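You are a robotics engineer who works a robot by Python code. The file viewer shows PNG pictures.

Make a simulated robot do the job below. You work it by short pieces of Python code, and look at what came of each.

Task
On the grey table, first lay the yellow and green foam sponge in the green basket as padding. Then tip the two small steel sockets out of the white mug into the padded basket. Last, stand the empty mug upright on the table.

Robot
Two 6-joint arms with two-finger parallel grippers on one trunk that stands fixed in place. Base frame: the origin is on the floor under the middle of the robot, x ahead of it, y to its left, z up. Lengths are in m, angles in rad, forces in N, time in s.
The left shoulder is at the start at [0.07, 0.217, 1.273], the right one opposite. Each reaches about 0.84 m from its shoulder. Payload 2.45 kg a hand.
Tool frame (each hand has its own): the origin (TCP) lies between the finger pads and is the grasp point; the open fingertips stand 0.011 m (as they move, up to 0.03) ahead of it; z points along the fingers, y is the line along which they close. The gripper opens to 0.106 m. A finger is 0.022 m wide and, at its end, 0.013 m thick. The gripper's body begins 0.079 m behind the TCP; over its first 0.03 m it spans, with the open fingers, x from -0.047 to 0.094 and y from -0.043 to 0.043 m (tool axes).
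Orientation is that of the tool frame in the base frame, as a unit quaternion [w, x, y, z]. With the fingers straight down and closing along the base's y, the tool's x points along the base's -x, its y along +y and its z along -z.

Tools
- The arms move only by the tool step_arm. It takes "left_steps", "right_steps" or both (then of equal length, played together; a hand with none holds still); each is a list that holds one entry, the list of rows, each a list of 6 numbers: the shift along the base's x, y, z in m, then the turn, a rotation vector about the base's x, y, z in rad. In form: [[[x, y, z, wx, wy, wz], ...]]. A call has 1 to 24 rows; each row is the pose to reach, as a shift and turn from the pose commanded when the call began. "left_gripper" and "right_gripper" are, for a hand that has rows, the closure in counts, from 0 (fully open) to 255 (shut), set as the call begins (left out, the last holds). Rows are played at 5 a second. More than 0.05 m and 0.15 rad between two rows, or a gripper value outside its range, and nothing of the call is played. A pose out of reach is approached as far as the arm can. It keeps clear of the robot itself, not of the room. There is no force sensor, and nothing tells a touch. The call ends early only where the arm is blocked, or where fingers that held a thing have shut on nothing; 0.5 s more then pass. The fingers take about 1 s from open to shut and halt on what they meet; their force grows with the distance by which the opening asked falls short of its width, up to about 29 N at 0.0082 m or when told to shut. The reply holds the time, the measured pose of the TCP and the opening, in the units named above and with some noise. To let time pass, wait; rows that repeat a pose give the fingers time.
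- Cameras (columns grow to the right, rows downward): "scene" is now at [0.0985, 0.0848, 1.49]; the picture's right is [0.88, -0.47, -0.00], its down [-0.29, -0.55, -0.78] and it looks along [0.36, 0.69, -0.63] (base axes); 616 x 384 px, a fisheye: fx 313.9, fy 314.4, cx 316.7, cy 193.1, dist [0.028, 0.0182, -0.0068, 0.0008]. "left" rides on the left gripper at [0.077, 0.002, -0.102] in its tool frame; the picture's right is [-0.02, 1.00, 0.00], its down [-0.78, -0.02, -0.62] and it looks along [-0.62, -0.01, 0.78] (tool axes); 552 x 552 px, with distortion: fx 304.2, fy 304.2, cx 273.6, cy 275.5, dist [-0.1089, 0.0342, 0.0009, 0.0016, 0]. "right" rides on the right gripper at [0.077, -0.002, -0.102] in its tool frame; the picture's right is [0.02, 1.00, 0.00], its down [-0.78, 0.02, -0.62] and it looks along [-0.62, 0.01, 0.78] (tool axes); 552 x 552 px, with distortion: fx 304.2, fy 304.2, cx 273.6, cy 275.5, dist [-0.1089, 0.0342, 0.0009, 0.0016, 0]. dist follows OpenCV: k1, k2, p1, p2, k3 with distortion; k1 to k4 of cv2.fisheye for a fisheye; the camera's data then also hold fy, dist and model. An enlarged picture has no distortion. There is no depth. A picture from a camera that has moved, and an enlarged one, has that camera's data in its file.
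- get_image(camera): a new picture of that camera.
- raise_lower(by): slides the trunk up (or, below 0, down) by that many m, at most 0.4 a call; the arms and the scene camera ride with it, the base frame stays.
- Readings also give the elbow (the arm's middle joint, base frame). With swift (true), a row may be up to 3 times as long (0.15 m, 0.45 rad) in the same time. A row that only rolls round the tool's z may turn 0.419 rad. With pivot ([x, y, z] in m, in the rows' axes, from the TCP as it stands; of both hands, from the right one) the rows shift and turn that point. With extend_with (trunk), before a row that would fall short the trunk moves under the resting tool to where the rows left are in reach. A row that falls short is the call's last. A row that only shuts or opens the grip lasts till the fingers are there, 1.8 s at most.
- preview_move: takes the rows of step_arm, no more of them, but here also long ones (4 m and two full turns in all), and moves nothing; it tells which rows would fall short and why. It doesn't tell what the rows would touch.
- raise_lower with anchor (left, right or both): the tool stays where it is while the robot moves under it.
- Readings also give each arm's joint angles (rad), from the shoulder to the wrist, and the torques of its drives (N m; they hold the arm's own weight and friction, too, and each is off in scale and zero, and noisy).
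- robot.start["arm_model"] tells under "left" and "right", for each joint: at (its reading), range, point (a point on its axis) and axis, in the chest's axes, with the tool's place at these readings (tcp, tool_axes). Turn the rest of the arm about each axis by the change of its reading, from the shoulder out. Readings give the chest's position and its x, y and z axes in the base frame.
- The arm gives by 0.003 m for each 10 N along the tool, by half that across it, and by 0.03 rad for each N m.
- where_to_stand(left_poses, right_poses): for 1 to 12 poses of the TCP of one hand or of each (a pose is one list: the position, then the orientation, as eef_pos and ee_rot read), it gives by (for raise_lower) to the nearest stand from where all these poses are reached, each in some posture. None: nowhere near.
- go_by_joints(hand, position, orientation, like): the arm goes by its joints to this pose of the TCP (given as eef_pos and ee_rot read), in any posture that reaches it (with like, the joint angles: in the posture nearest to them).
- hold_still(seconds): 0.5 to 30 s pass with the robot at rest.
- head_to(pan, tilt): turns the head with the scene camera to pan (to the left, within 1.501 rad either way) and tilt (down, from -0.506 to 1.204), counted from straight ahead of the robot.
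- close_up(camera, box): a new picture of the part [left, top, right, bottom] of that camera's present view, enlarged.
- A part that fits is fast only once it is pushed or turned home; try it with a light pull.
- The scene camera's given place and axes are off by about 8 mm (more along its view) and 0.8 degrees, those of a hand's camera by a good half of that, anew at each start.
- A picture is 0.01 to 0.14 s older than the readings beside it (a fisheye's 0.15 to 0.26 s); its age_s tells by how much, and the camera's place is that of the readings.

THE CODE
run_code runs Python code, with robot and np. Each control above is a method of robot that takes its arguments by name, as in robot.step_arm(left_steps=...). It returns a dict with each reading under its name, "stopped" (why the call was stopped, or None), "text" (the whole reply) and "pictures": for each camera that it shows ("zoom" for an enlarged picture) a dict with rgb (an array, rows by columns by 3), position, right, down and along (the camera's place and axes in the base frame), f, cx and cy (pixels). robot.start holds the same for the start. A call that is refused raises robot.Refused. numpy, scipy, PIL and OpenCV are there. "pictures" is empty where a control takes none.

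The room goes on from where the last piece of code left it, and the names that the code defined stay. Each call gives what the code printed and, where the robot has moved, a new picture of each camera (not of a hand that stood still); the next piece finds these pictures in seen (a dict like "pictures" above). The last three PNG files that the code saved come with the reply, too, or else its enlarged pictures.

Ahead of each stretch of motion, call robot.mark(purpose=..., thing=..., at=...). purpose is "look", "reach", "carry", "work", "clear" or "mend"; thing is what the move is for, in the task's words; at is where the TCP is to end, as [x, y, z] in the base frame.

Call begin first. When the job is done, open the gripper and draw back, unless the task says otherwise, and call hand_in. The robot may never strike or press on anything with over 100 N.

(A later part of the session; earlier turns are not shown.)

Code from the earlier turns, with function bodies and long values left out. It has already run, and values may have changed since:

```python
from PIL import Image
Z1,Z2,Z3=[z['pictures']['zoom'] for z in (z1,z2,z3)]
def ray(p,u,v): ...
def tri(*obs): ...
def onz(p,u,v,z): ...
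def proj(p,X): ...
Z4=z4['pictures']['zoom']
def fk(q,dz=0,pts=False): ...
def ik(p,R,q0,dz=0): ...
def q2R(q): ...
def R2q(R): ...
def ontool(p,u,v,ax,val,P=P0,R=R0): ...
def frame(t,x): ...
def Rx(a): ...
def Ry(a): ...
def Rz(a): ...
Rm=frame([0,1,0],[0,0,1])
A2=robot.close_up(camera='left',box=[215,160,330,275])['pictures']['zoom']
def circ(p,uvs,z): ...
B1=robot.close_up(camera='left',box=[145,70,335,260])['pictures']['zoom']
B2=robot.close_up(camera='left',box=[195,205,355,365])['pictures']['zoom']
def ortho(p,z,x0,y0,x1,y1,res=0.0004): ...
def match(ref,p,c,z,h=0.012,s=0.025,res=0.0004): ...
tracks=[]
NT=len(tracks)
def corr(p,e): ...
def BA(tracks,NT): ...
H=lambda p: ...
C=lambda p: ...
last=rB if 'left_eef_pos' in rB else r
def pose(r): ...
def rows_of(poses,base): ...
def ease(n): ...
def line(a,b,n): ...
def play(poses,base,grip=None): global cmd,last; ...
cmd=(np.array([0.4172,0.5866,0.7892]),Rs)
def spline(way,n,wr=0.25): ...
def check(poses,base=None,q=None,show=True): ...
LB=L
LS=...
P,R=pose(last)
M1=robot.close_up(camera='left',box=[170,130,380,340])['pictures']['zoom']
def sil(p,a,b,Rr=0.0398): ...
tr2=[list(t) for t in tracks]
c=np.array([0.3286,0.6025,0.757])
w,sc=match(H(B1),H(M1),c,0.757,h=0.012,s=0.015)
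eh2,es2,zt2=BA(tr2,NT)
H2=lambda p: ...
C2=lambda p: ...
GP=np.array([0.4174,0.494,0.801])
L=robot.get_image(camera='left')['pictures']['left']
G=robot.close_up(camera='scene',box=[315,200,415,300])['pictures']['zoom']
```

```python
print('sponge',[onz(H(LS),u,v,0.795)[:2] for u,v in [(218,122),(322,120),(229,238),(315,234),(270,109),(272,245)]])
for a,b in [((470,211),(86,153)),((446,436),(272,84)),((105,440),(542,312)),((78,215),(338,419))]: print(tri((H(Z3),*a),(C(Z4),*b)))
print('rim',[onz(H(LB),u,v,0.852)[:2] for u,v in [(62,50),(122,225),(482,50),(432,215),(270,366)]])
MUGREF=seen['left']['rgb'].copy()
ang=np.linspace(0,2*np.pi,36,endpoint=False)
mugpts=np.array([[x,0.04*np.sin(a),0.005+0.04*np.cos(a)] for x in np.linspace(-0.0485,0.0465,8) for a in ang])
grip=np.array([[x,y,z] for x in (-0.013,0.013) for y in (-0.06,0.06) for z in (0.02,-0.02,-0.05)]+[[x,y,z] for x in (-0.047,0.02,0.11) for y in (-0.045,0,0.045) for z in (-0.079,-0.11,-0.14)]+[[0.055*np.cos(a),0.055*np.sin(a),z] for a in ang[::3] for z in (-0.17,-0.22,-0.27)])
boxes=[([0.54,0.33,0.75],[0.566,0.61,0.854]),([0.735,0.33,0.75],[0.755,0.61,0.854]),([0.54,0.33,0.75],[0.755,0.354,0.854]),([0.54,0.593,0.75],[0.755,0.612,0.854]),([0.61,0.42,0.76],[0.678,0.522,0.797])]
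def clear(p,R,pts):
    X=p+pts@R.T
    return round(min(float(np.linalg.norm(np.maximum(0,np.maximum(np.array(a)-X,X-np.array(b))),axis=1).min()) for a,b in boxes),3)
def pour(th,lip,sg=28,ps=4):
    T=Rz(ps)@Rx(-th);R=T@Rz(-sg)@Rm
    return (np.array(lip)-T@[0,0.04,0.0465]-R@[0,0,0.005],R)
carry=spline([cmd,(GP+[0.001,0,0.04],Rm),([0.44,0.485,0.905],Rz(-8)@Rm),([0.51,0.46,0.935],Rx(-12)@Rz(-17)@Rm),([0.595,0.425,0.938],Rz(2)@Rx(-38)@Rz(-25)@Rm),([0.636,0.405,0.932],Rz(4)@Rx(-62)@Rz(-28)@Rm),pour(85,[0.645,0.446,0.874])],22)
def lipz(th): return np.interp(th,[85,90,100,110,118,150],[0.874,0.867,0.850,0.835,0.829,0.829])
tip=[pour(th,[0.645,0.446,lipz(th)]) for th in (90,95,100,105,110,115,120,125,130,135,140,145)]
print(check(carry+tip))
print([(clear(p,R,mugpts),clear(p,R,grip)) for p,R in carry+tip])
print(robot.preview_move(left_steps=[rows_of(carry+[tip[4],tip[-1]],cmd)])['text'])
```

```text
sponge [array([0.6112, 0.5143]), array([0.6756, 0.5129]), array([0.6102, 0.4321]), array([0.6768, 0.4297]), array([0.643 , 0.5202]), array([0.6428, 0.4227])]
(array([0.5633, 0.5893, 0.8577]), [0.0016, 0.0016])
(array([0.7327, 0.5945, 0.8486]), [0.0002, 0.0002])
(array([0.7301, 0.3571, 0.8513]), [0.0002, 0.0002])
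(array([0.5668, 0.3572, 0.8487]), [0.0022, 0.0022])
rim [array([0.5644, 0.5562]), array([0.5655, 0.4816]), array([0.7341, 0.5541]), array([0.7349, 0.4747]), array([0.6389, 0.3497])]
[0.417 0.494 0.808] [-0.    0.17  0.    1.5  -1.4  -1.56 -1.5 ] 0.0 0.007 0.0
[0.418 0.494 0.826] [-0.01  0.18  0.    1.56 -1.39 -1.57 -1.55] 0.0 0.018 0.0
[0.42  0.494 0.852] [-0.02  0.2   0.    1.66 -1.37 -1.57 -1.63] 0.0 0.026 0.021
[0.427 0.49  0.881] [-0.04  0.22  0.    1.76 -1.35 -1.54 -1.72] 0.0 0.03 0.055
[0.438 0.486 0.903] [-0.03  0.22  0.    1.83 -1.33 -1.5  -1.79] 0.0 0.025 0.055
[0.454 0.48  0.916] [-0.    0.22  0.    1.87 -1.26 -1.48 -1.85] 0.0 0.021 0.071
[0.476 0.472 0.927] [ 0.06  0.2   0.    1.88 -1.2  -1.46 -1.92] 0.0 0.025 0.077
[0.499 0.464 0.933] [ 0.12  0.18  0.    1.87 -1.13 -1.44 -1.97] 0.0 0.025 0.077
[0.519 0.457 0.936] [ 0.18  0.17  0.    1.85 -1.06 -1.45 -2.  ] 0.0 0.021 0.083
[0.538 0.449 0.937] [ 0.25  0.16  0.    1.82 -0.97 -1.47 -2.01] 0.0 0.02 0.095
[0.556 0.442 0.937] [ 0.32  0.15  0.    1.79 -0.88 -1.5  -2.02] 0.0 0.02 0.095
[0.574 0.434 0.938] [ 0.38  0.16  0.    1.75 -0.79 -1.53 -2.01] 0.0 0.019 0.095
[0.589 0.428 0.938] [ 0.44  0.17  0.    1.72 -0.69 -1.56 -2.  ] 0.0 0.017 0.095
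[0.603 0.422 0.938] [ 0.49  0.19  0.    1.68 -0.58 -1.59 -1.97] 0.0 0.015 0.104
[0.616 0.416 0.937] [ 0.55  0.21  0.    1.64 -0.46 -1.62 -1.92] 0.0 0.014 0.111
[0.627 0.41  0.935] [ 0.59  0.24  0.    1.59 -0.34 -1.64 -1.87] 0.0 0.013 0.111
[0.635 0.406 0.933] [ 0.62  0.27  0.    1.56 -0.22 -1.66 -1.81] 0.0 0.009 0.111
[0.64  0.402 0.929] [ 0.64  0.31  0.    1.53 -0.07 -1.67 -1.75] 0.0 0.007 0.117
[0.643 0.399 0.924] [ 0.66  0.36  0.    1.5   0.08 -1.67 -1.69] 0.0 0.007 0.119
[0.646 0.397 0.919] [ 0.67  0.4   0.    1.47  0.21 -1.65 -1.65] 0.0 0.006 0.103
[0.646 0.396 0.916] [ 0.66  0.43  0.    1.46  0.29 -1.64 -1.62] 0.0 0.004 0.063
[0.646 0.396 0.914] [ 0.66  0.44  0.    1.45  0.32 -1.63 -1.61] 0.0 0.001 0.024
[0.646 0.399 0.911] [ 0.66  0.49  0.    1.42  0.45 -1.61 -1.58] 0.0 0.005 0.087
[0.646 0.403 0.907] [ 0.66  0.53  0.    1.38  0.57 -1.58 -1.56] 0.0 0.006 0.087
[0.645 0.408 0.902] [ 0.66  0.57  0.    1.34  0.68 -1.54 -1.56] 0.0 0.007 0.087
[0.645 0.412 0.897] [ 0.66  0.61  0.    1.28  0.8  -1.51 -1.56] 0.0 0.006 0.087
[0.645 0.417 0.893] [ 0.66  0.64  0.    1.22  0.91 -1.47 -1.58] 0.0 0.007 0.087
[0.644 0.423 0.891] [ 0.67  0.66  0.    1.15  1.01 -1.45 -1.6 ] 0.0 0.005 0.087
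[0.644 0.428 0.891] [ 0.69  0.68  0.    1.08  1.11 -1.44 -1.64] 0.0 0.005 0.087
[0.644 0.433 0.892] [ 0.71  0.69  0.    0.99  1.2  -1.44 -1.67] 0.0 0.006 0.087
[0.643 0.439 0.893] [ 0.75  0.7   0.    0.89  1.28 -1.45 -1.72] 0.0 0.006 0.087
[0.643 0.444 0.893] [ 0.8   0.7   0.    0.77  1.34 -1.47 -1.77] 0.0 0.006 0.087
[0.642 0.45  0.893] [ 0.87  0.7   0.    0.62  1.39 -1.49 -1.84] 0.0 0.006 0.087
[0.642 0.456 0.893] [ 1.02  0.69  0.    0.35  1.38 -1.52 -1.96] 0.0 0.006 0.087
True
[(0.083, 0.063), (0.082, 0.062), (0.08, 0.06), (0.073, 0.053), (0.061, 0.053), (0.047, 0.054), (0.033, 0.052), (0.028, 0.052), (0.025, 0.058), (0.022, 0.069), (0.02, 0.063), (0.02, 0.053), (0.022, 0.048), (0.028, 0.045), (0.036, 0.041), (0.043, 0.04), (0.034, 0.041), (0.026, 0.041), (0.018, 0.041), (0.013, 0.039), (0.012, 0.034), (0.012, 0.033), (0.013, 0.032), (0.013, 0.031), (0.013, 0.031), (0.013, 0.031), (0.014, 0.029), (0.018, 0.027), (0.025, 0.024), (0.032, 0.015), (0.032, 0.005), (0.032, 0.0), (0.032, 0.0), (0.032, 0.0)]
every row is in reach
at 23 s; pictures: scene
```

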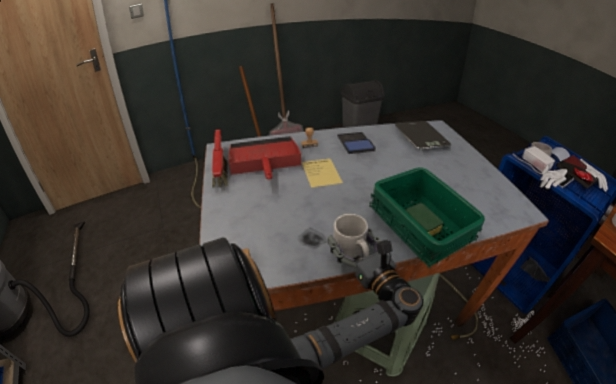

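```python
robot.mark(purpose='carry',thing='white mug',at=[float(v) for v in carry[-1][0]])
play(carry,cmd)
G=robot.close_up(camera='scene',box=[365,135,495,265])['pictures']['zoom']
```

```text
stopped None t 28.2 pos [0.646  0.3956 0.9139] err [-0.0002 -0.0002 -0.0003] [-0.001 -0.002 -0.002] w 0.0761 q [0.646, 0.452, 0.0, 1.48, 0.339, -1.641, -1.597] tq [18.68, 6.31, -0.17, 7.9, 0.02, 0.89, 0.03]
at 28 s; pictures: scene, left, 052_zoom.png
```

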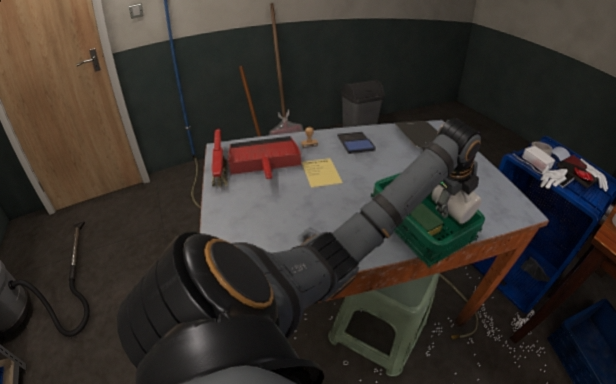

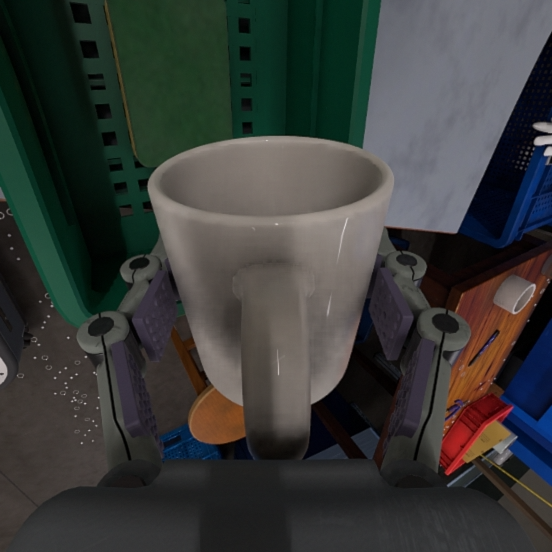

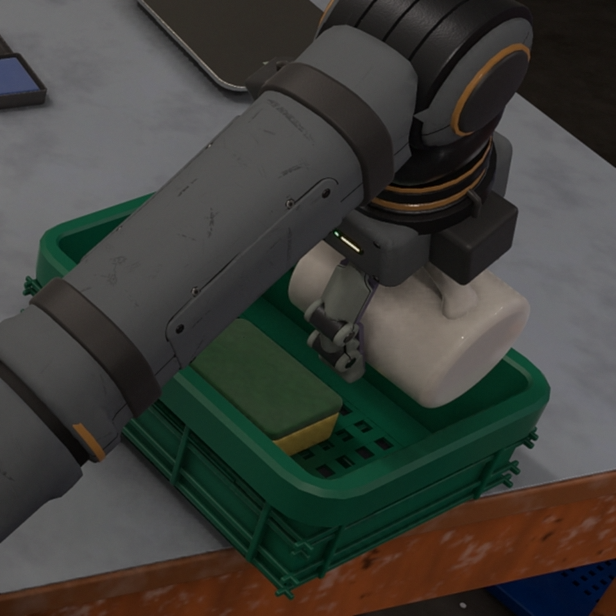

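```python
grip=np.array([[x,y,z] for x in (-0.013,0.013) for y in (-0.06,0.06) for z in (0.02,-0.02,-0.05)]+[[x,y,z] for x in (-0.047,0,0.04) for y in (-0.045,0,0.045) for z in (-0.079,-0.11,-0.14)]+[[x,y,z] for x in (0.06,0.11) for y in (-0.02,0,0.022) for z in (-0.085,-0.11,-0.14)]+[[0.055*np.cos(a),0.055*np.sin(a),z] for a in ang[::3] for z in (-0.17,-0.22,-0.27)])
ths=np.r_[87,90,93,96,np.linspace(98.5,122,16)]
tip=[pour(th,[0.6445,0.446,lipz(th)]) for th in ths]
ok=check(tip,show=False);print(ok,min(clear(p,R,mugpts) for p,R in tip),min(clear(p,R,grip) for p,R in tip))
if ok:
    robot.mark(purpose='work',thing='two small steel sockets',at=[float(v) for v in tip[-1][0]])
    play(tip,cmd)
    G=robot.close_up(camera='scene',box=[365,135,495,265])['pictures']['zoom']
```

```text
True 0.012 0.026
stopped None t 33.4 pos [0.6428 0.4301 0.8896] err [-0.0005  0.0001 -0.0017] [ 0.002 -0.004  0.003] w 0.0761 q [0.656, 0.709, 0.0, 1.1, 1.173, -1.431, -1.625] tq [17.34, 9.73, 0.03, 7.34, 1.23, 0.63, 0.02]
at 33 s; pictures: scene, left, 055_zoom.png
```

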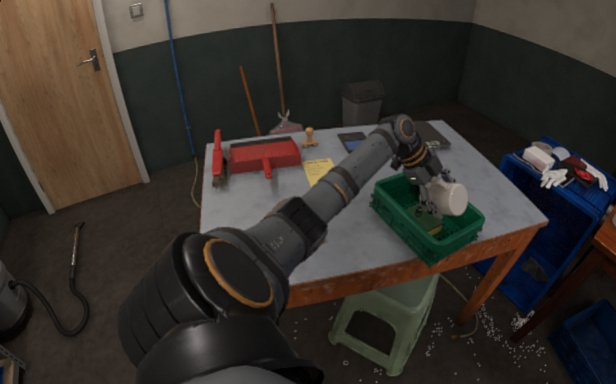

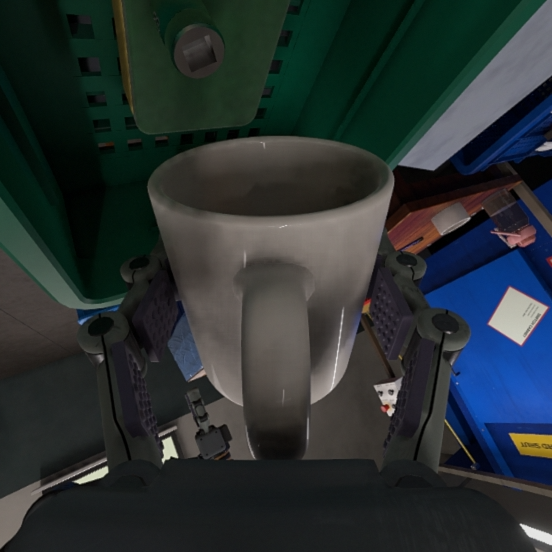

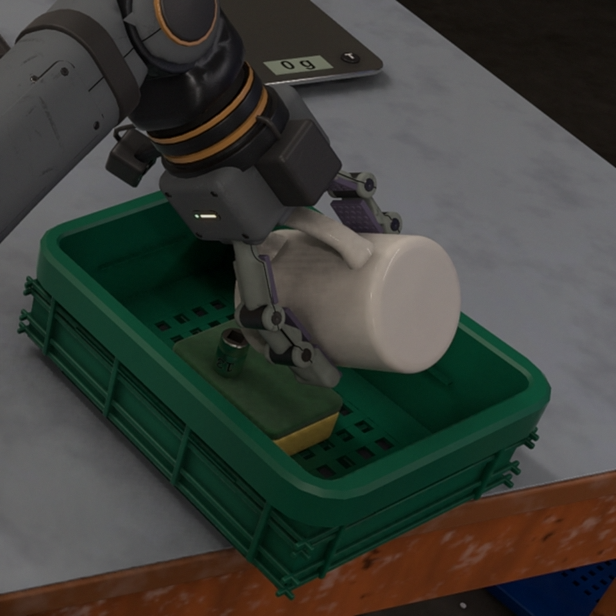

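```python
def bright(p,name,g=0.55): Image.fromarray((255*(p['rgb']/255.)**g).astype(np.uint8)).save(name)
a=robot.close_up(camera='left',box=[60,0,400,260])['pictures']['zoom'];bright(a,'a.png')
b=robot.close_up(camera='scene',box=[385,175,460,250])['pictures']['zoom'];bright(b,'b.png')
print(tri((H(seen['left']),199,52),(C(G),235,339)))
```

```text
(array([0.6271, 0.4828, 0.8263]), [0.0013, 0.0013])
at 33 s; pictures: a.png, b.png
```

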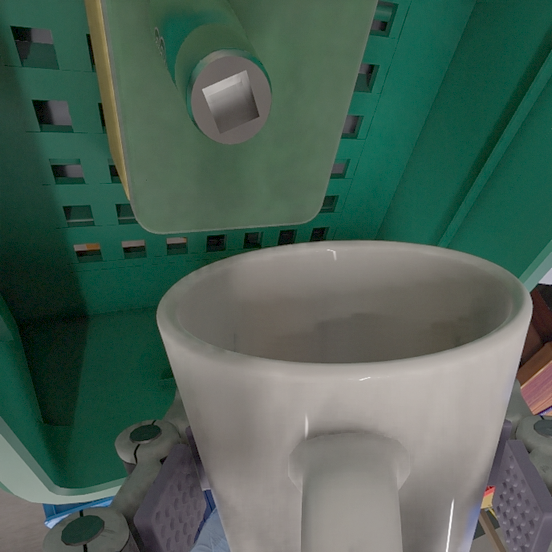

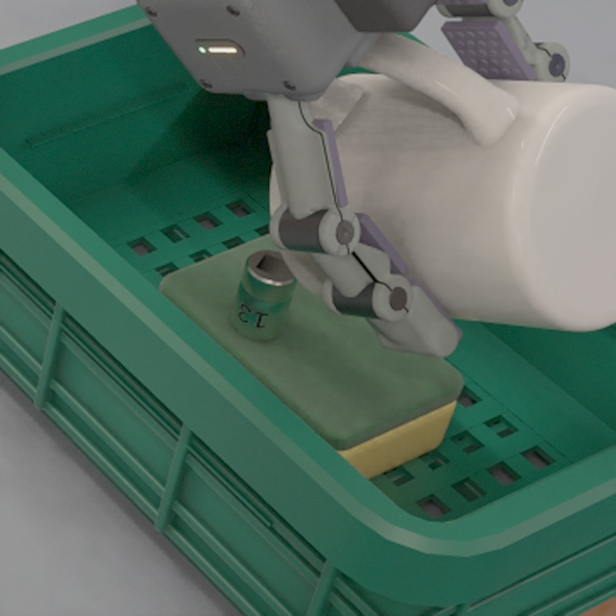

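```python
ths=np.linspace(124,138,8)
tip=[pour(th,[0.6445,0.446,np.interp(th,[122,138],[0.829,0.836])]) for th in ths]
ok=check(tip,show=False);cg=min(clear(p,R,grip) for p,R in tip);print(ok,min(clear(p,R,mugpts) for p,R in tip),cg)
if ok and cg>0.01:
    robot.mark(purpose='work',thing='two small steel sockets',at=[float(v) for v in tip[-1][0]])
    play(tip,cmd)
    G=robot.close_up(camera='scene',box=[365,135,495,265])['pictures']['zoom'];bright(G,'b.png')
```

```text
True 0.032 0.013
stopped None t 35.5 pos [0.6439 0.4479 0.9008] err [0.0019 0.0002 0.0005] [ 0.    -0.002 -0.   ] w 0.0761 q [0.791, 0.726, 0.0, 0.777, 1.412, -1.485, -1.763] tq [18.77, 8.73, -0.07, 7.12, 1.63, 0.17, 0.0]
at 36 s; pictures: scene, left, b.png
```

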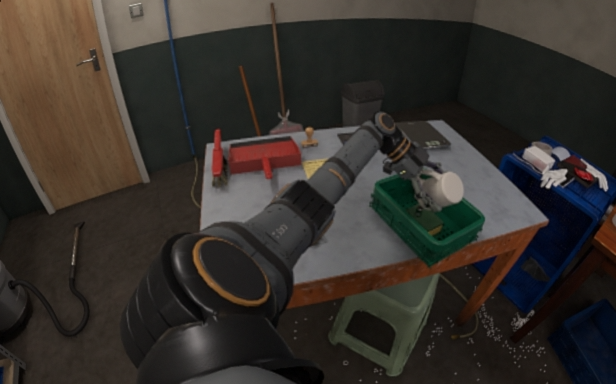

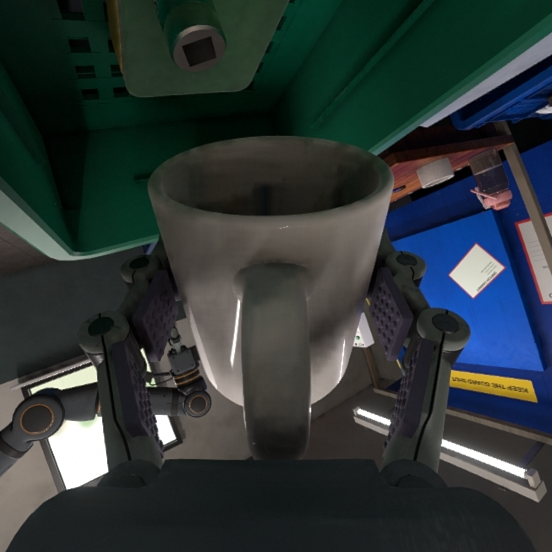

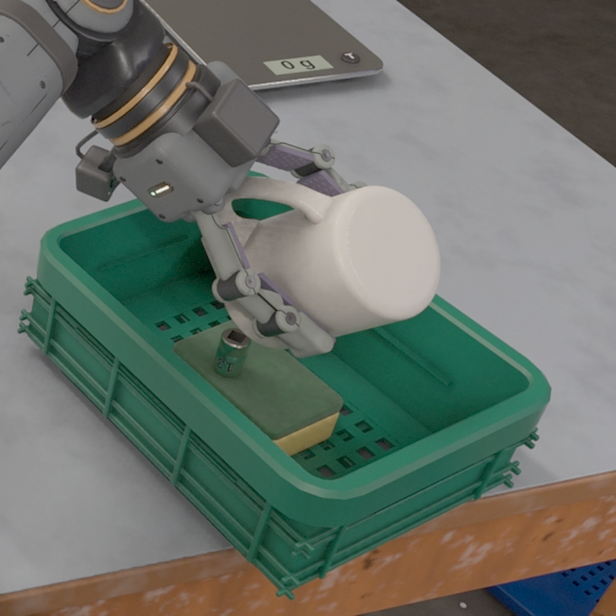

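```python
mid=(np.array([0.618,0.425,0.94]),Rz(2)@Rx(-50)@Rz(-22)@Rm)
back=spline([cmd,pour(120,[0.6445,0.450,0.848]),pour(100,[0.6445,0.456,0.866]),pour(80,[0.642,0.465,0.895],sg=26),mid],15)
ok=check(back,show=False);print(ok,[(clear(p,R,mugpts),clear(p,R,grip)) for p,R in back])
sock=np.array([[0.627+0.01*np.cos(a),0.483+0.01*np.sin(a),0.827] for a in ang[::4]])
print([round(float(np.linalg.norm((p+mugpts@R.T)[:,None]-sock[None],axis=2).min()),3) for p,R in back])
def camat(p,R):
    L=H(seen['left']);P,Rn=pose(last);M=R@Rn.T;q=dict(L);q['position']=p+M@(L['position']-P)
    for k in ('right','down','along'): q[k]=M@L[k]
    return q
cm=camat(*mid);print(cm['position'],proj(cm,[[0.57,0.59,0.77],[0.73,0.59,0.77],[0.57,0.5,0.77],[0.73,0.5,0.77],[0.643,0.47,0.795]]).round())
if ok:
    robot.mark(purpose='carry',thing='white mug',at=[0.4174,0.497,0.801])
    play(back,cmd)
    bright(robot.get_image(camera='left')['pictures']['left'],'a.png')
```

```text
True [(0.038, 0.016), (0.039, 0.026), (0.041, 0.036), (0.042, 0.036), (0.037, 0.037), (0.032, 0.038), (0.029, 0.039), (0.028, 0.042), (0.029, 0.045), (0.032, 0.045), (0.038, 0.045), (0.046, 0.044), (0.045, 0.045), (0.041, 0.046), (0.039, 0.046)]
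[0.028, 0.029, 0.031, 0.033, 0.036, 0.041, 0.047, 0.056, 0.066, 0.074, 0.079, 0.08, 0.077, 0.075, 0.073]
[0.57809893 0.42527088 1.06160737] [[143. 130.]
 [296. 118.]
 [160. 220.]
 [315. 196.]
 [247. 232.]]
stopped None t 39.5 pos [0.619  0.4244 0.94  ] err [ 0.001  -0.0006  0.    ] [-0.004 -0.002 -0.005] w 0.0761 q [0.6, 0.239, 0.0, 1.595, -0.419, -1.698, -1.929] tq [18.13, 3.49, -0.19, 8.01, -0.96, 0.87, -0.05]
at 39 s; pictures: scene, left, a.png
```

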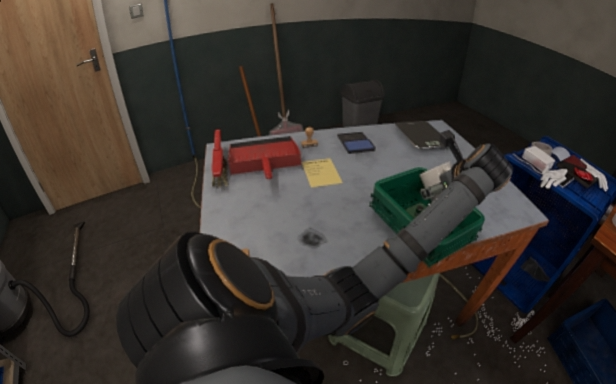

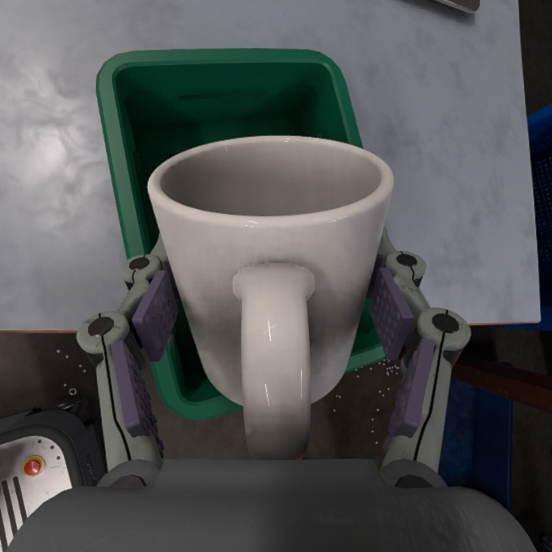

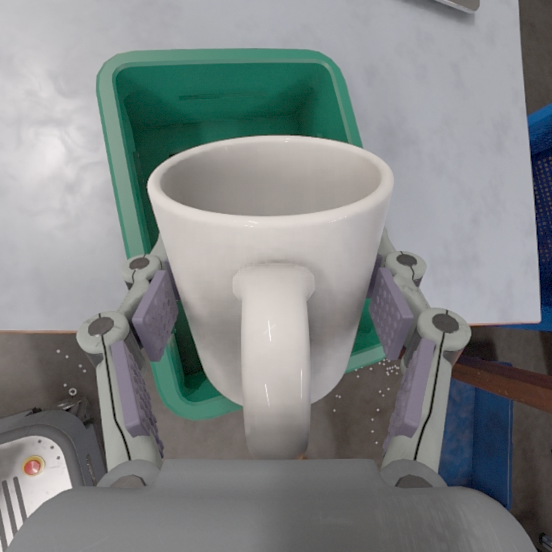

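```python
a=robot.close_up(camera='left',box=[100,80,260,240])['pictures']['zoom'];bright(a,'a.png',0.45)
b=robot.close_up(camera='scene',box=[365,150,455,240])['pictures']['zoom'];bright(b,'b.png')
PL=np.array([0.4174,0.505,0.8005])
ret=spline([cmd,([0.57,0.442,0.94],Rz(1)@Rx(-30)@Rz(-19)@Rm),([0.505,0.468,0.935],Rx(-11)@Rz(-13)@Rm),([0.44,0.495,0.905],Rz(-5)@Rm),(PL+[0.001,0,0.05],Rm),(PL,Rm)],19)
ok=check(ret);print(ok,[(clear(p,R,mugpts),clear(p,R,grip)) for p,R in ret])
```

```text
[0.615 0.426 0.94 ] [ 0.6   0.23  0.    1.57 -0.45 -1.68 -1.93] 0.0 0.003 0.021
[0.609 0.428 0.94 ] [ 0.58  0.21  0.    1.6  -0.51 -1.67 -1.95] 0.0 0.007 0.051
[0.598 0.432 0.94 ] [ 0.53  0.2   0.    1.63 -0.6  -1.65 -1.98] 0.0 0.011 0.081
[0.586 0.436 0.94 ] [ 0.48  0.18  0.    1.67 -0.69 -1.62 -2.  ] 0.0 0.013 0.09
[0.573 0.441 0.94 ] [ 0.42  0.17  0.    1.71 -0.79 -1.59 -2.02] 0.0 0.014 0.09
[0.559 0.446 0.94 ] [ 0.37  0.16  0.    1.74 -0.87 -1.56 -2.03] 0.0 0.015 0.082
[0.544 0.452 0.939] [ 0.32  0.16  0.    1.77 -0.95 -1.53 -2.02] 0.0 0.016 0.08
[0.529 0.458 0.938] [ 0.26  0.16  0.    1.79 -1.03 -1.51 -2.01] 0.0 0.017 0.08
[0.513 0.465 0.936] [ 0.21  0.17  0.    1.81 -1.1  -1.49 -1.99] 0.0 0.017 0.08
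[0.496 0.472 0.933] [ 0.16  0.18  0.    1.82 -1.16 -1.49 -1.96] 0.0 0.018 0.07
[0.477 0.479 0.928] [ 0.1   0.21  0.    1.83 -1.21 -1.5  -1.92] 0.0 0.021 0.064
[0.458 0.487 0.919] [ 0.05  0.23  0.    1.82 -1.25 -1.52 -1.86] 0.0 0.022 0.064
[0.443 0.494 0.908] [ 0.01  0.24  0.    1.8  -1.3  -1.53 -1.8 ] 0.0 0.02 0.064
[0.431 0.499 0.892] [-0.01  0.25  0.    1.76 -1.32 -1.56 -1.74] 0.0 0.021 0.038
[0.421 0.504 0.867] [-0.02  0.25  0.    1.69 -1.32 -1.58 -1.67] 0.0 0.027 0.036
[0.418 0.505 0.842] [-0.01  0.23  0.    1.61 -1.34 -1.58 -1.6 ] 0.0 0.025 0.024
[0.418 0.505 0.82 ] [-0.01  0.21  0.    1.54 -1.36 -1.56 -1.53] 0.0 0.022 0.0
[0.417 0.505 0.806] [ 0.    0.2   0.    1.48 -1.37 -1.55 -1.49] 0.0 0.014 0.0
[0.417 0.505 0.801] [ 0.    0.2   0.    1.46 -1.37 -1.55 -1.47] 0.0 0.005 0.0
True [(0.038, 0.047), (0.033, 0.048), (0.028, 0.05), (0.023, 0.052), (0.022, 0.058), (0.022, 0.066), (0.023, 0.072), (0.024, 0.066), (0.026, 0.056), (0.029, 0.05), (0.033, 0.049), (0.044, 0.053), (0.057, 0.054), (0.069, 0.054), (0.079, 0.058), (0.082, 0.062), (0.082, 0.062), (0.083, 0.063), (0.083, 0.063)]
at 39 s; pictures: a.png, b.png
```

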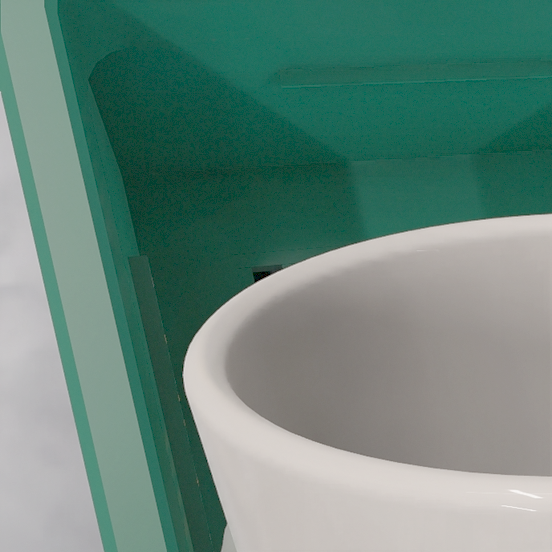

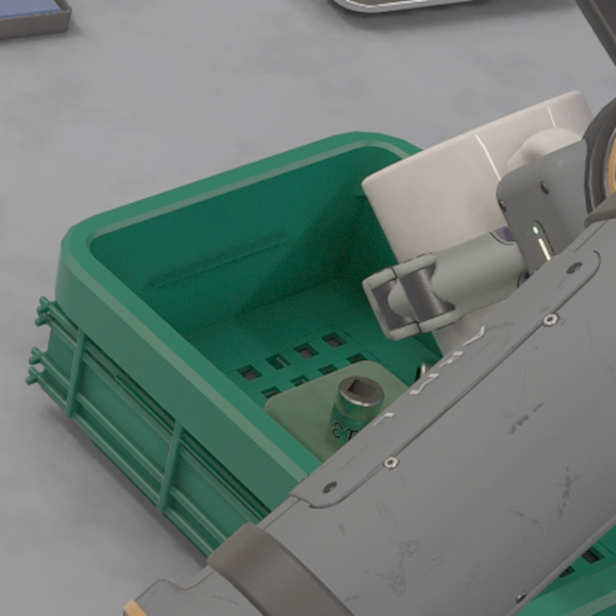

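```python
PL=np.array([0.4174,0.498,0.8003])
ret=spline([cmd,([0.57,0.442,0.94],Rz(1)@Rx(-30)@Rz(-19)@Rm),([0.505,0.466,0.935],Rx(-11)@Rz(-13)@Rm),([0.44,0.490,0.905],Rz(-5)@Rm),(PL+[0.001,0,0.05],Rm),(PL,Rm)],20)
if check(ret,show=False):
    robot.mark(purpose='carry',thing='white mug',at=PL.tolist())
    play(ret,cmd)
a=robot.close_up(camera='scene',box=[380,165,475,260])['pictures']['zoom'];bright(a,'a.png')
b=robot.close_up(camera='scene',box=[315,200,415,300])['pictures']['zoom'];bright(b,'b.png',0.8)
```

```text
stopped None t 44.0 pos [0.4166 0.498  0.8013] err [-0.0008  0.      0.001 ] [-0.001  0.001 -0.005] w 0.0761 q [-0.014, 0.182, 0.0, 1.494, -1.389, -1.555, -1.48] tq [8.99, 4.53, -0.06, 7.39, -1.41, -0.15, -0.07]
at 44 s; pictures: scene, left, a.png, b.png
```

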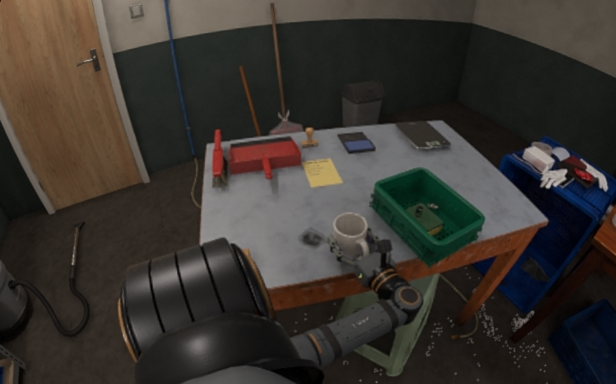

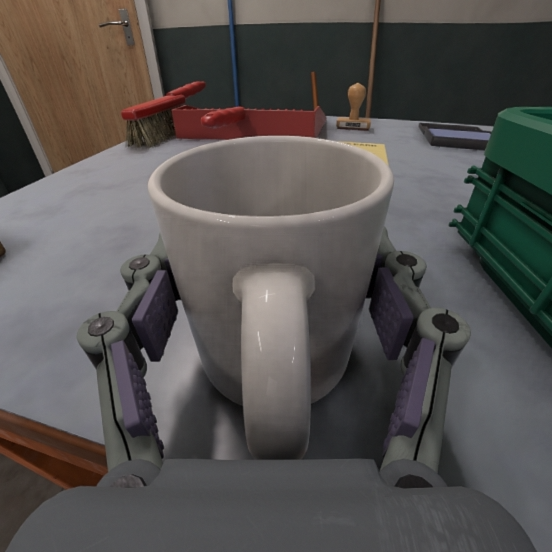

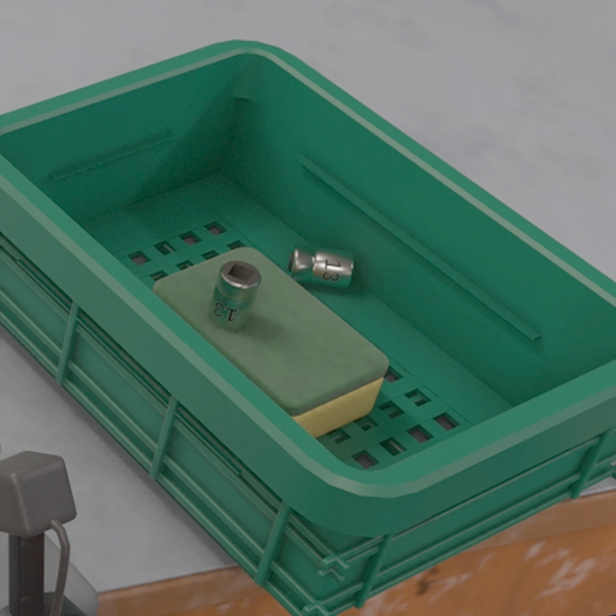

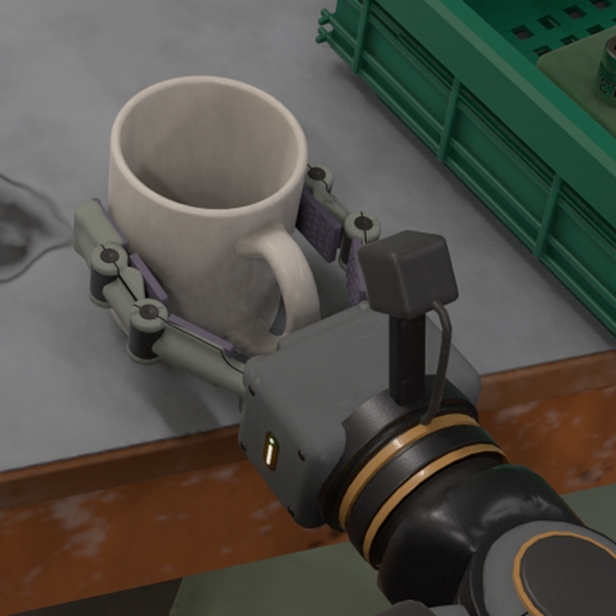

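```python
END=np.array([0.4174,0.385,0.90])
out=spline([cmd,([0.4174,0.455,0.815],Rm),([0.4174,0.415,0.85],Rm),(END,Rm)],8)
pv=robot.preview_move(left_steps=[rows_of(out,cmd)])['text'];print(pv,check(out,show=False))
robot.mark(purpose='clear',thing='white mug',at=END.tolist())
play([cmd],cmd,grip=0)
if last['left_width']>0.1 and 'every row' in pv: play(out,cmd)
a=robot.close_up(camera='scene',box=[300,130,500,300])['pictures']['zoom'];bright(a,'a.png',0.7)
```

```text
left hand would fall short: row 7, 8 (row 7: the arm would meet the robot's body; short by 0.003 m and 0.0 rad; the last pose is in reach with the trunk moved by 0.05 m; with extend_with the robot looks for a place from which the rows are in reach) True
stopped None t 45.5 pos [0.4169 0.497  0.7998] err [-0.0005 -0.001  -0.0005] [-0.001  0.001 -0.003] w 0.1057 q [-0.012, 0.182, 0.0, 1.492, -1.388, -1.553, -1.48] tq [9.48, 4.49, -0.02, 6.67, -1.3, -0.11, 0.01]
at 45 s; pictures: scene, left, a.png
```

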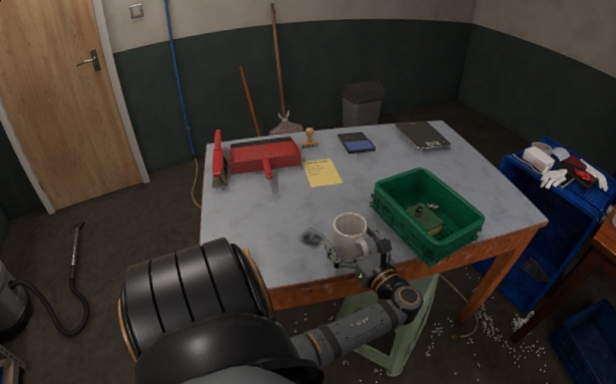

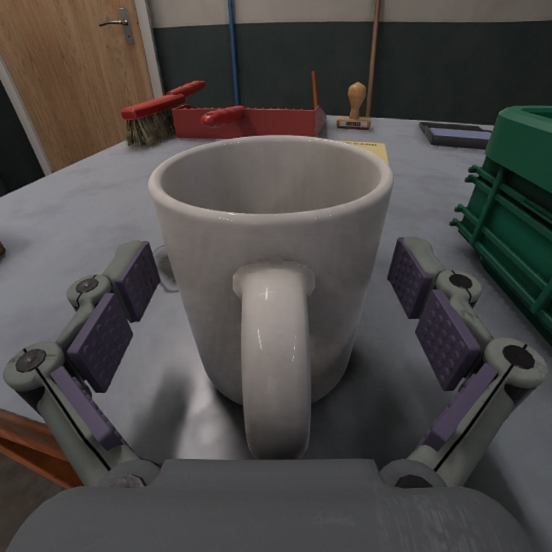

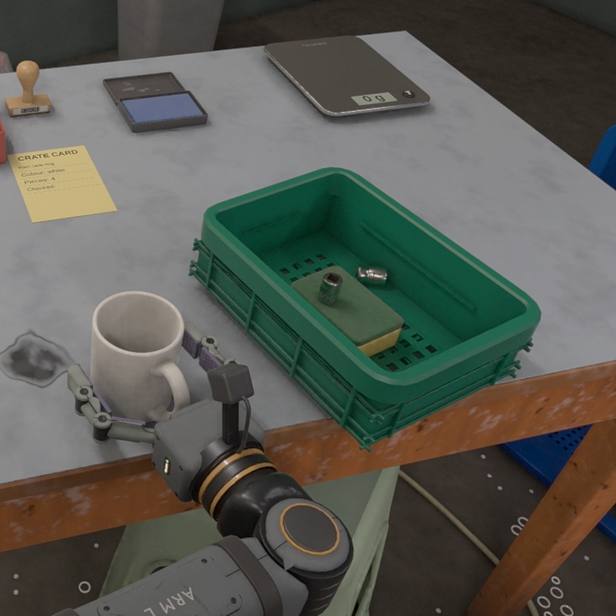

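```python
END=np.array([0.425,0.425,0.96])
out=spline([cmd,([0.4174,0.46,0.818],Rm),([0.419,0.433,0.865],Rm),(END,Rm)],9)
pv=robot.preview_move(left_steps=[rows_of(out,cmd)])['text'];ok=check(out,show=False);print(pv,ok)
if ok and 'every row' in pv:
    robot.mark(purpose='clear',thing='white mug',at=END.tolist())
    play(out,cmd)
a=robot.close_up(camera='scene',box=[300,130,500,300])['pictures']['zoom'];bright(a,'a.png',0.7)
```

```text
every row is in reach True
stopped None t 47.9 pos [0.4243 0.4248 0.9619] err [-0.0007 -0.0002  0.0019] [-0.003  0.003 -0.005] w 0.1057 q [0.052, -0.04, 0.0, 1.941, -1.604, -1.555, -1.991] tq [9.43, 0.23, -0.08, 6.99, -1.26, 0.51, 0.0]
at 48 s; pictures: scene, left, a.png
```

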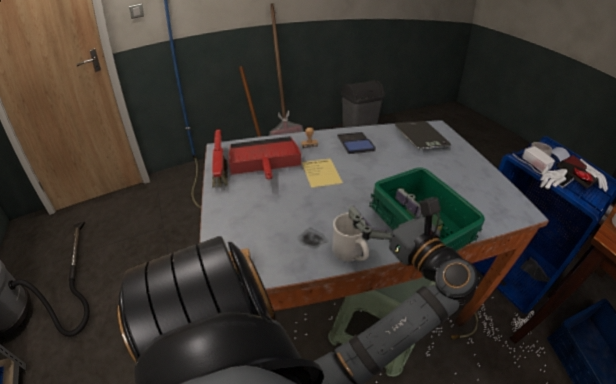

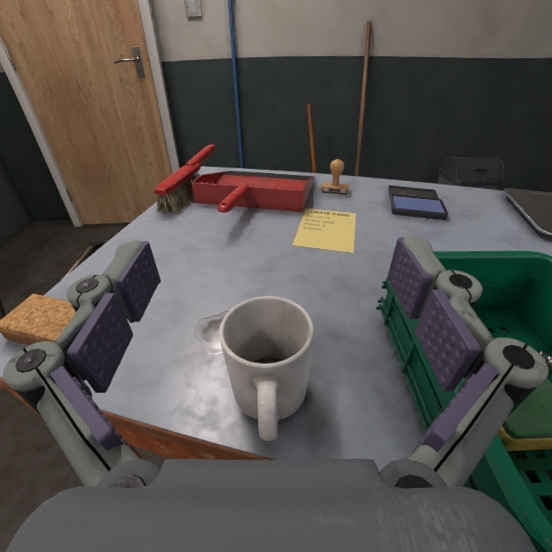

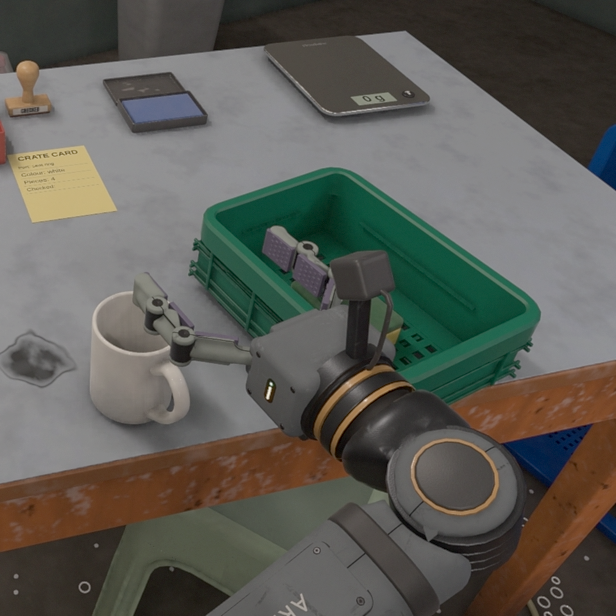

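Request:
hand_in()

```text
Handed in.
```

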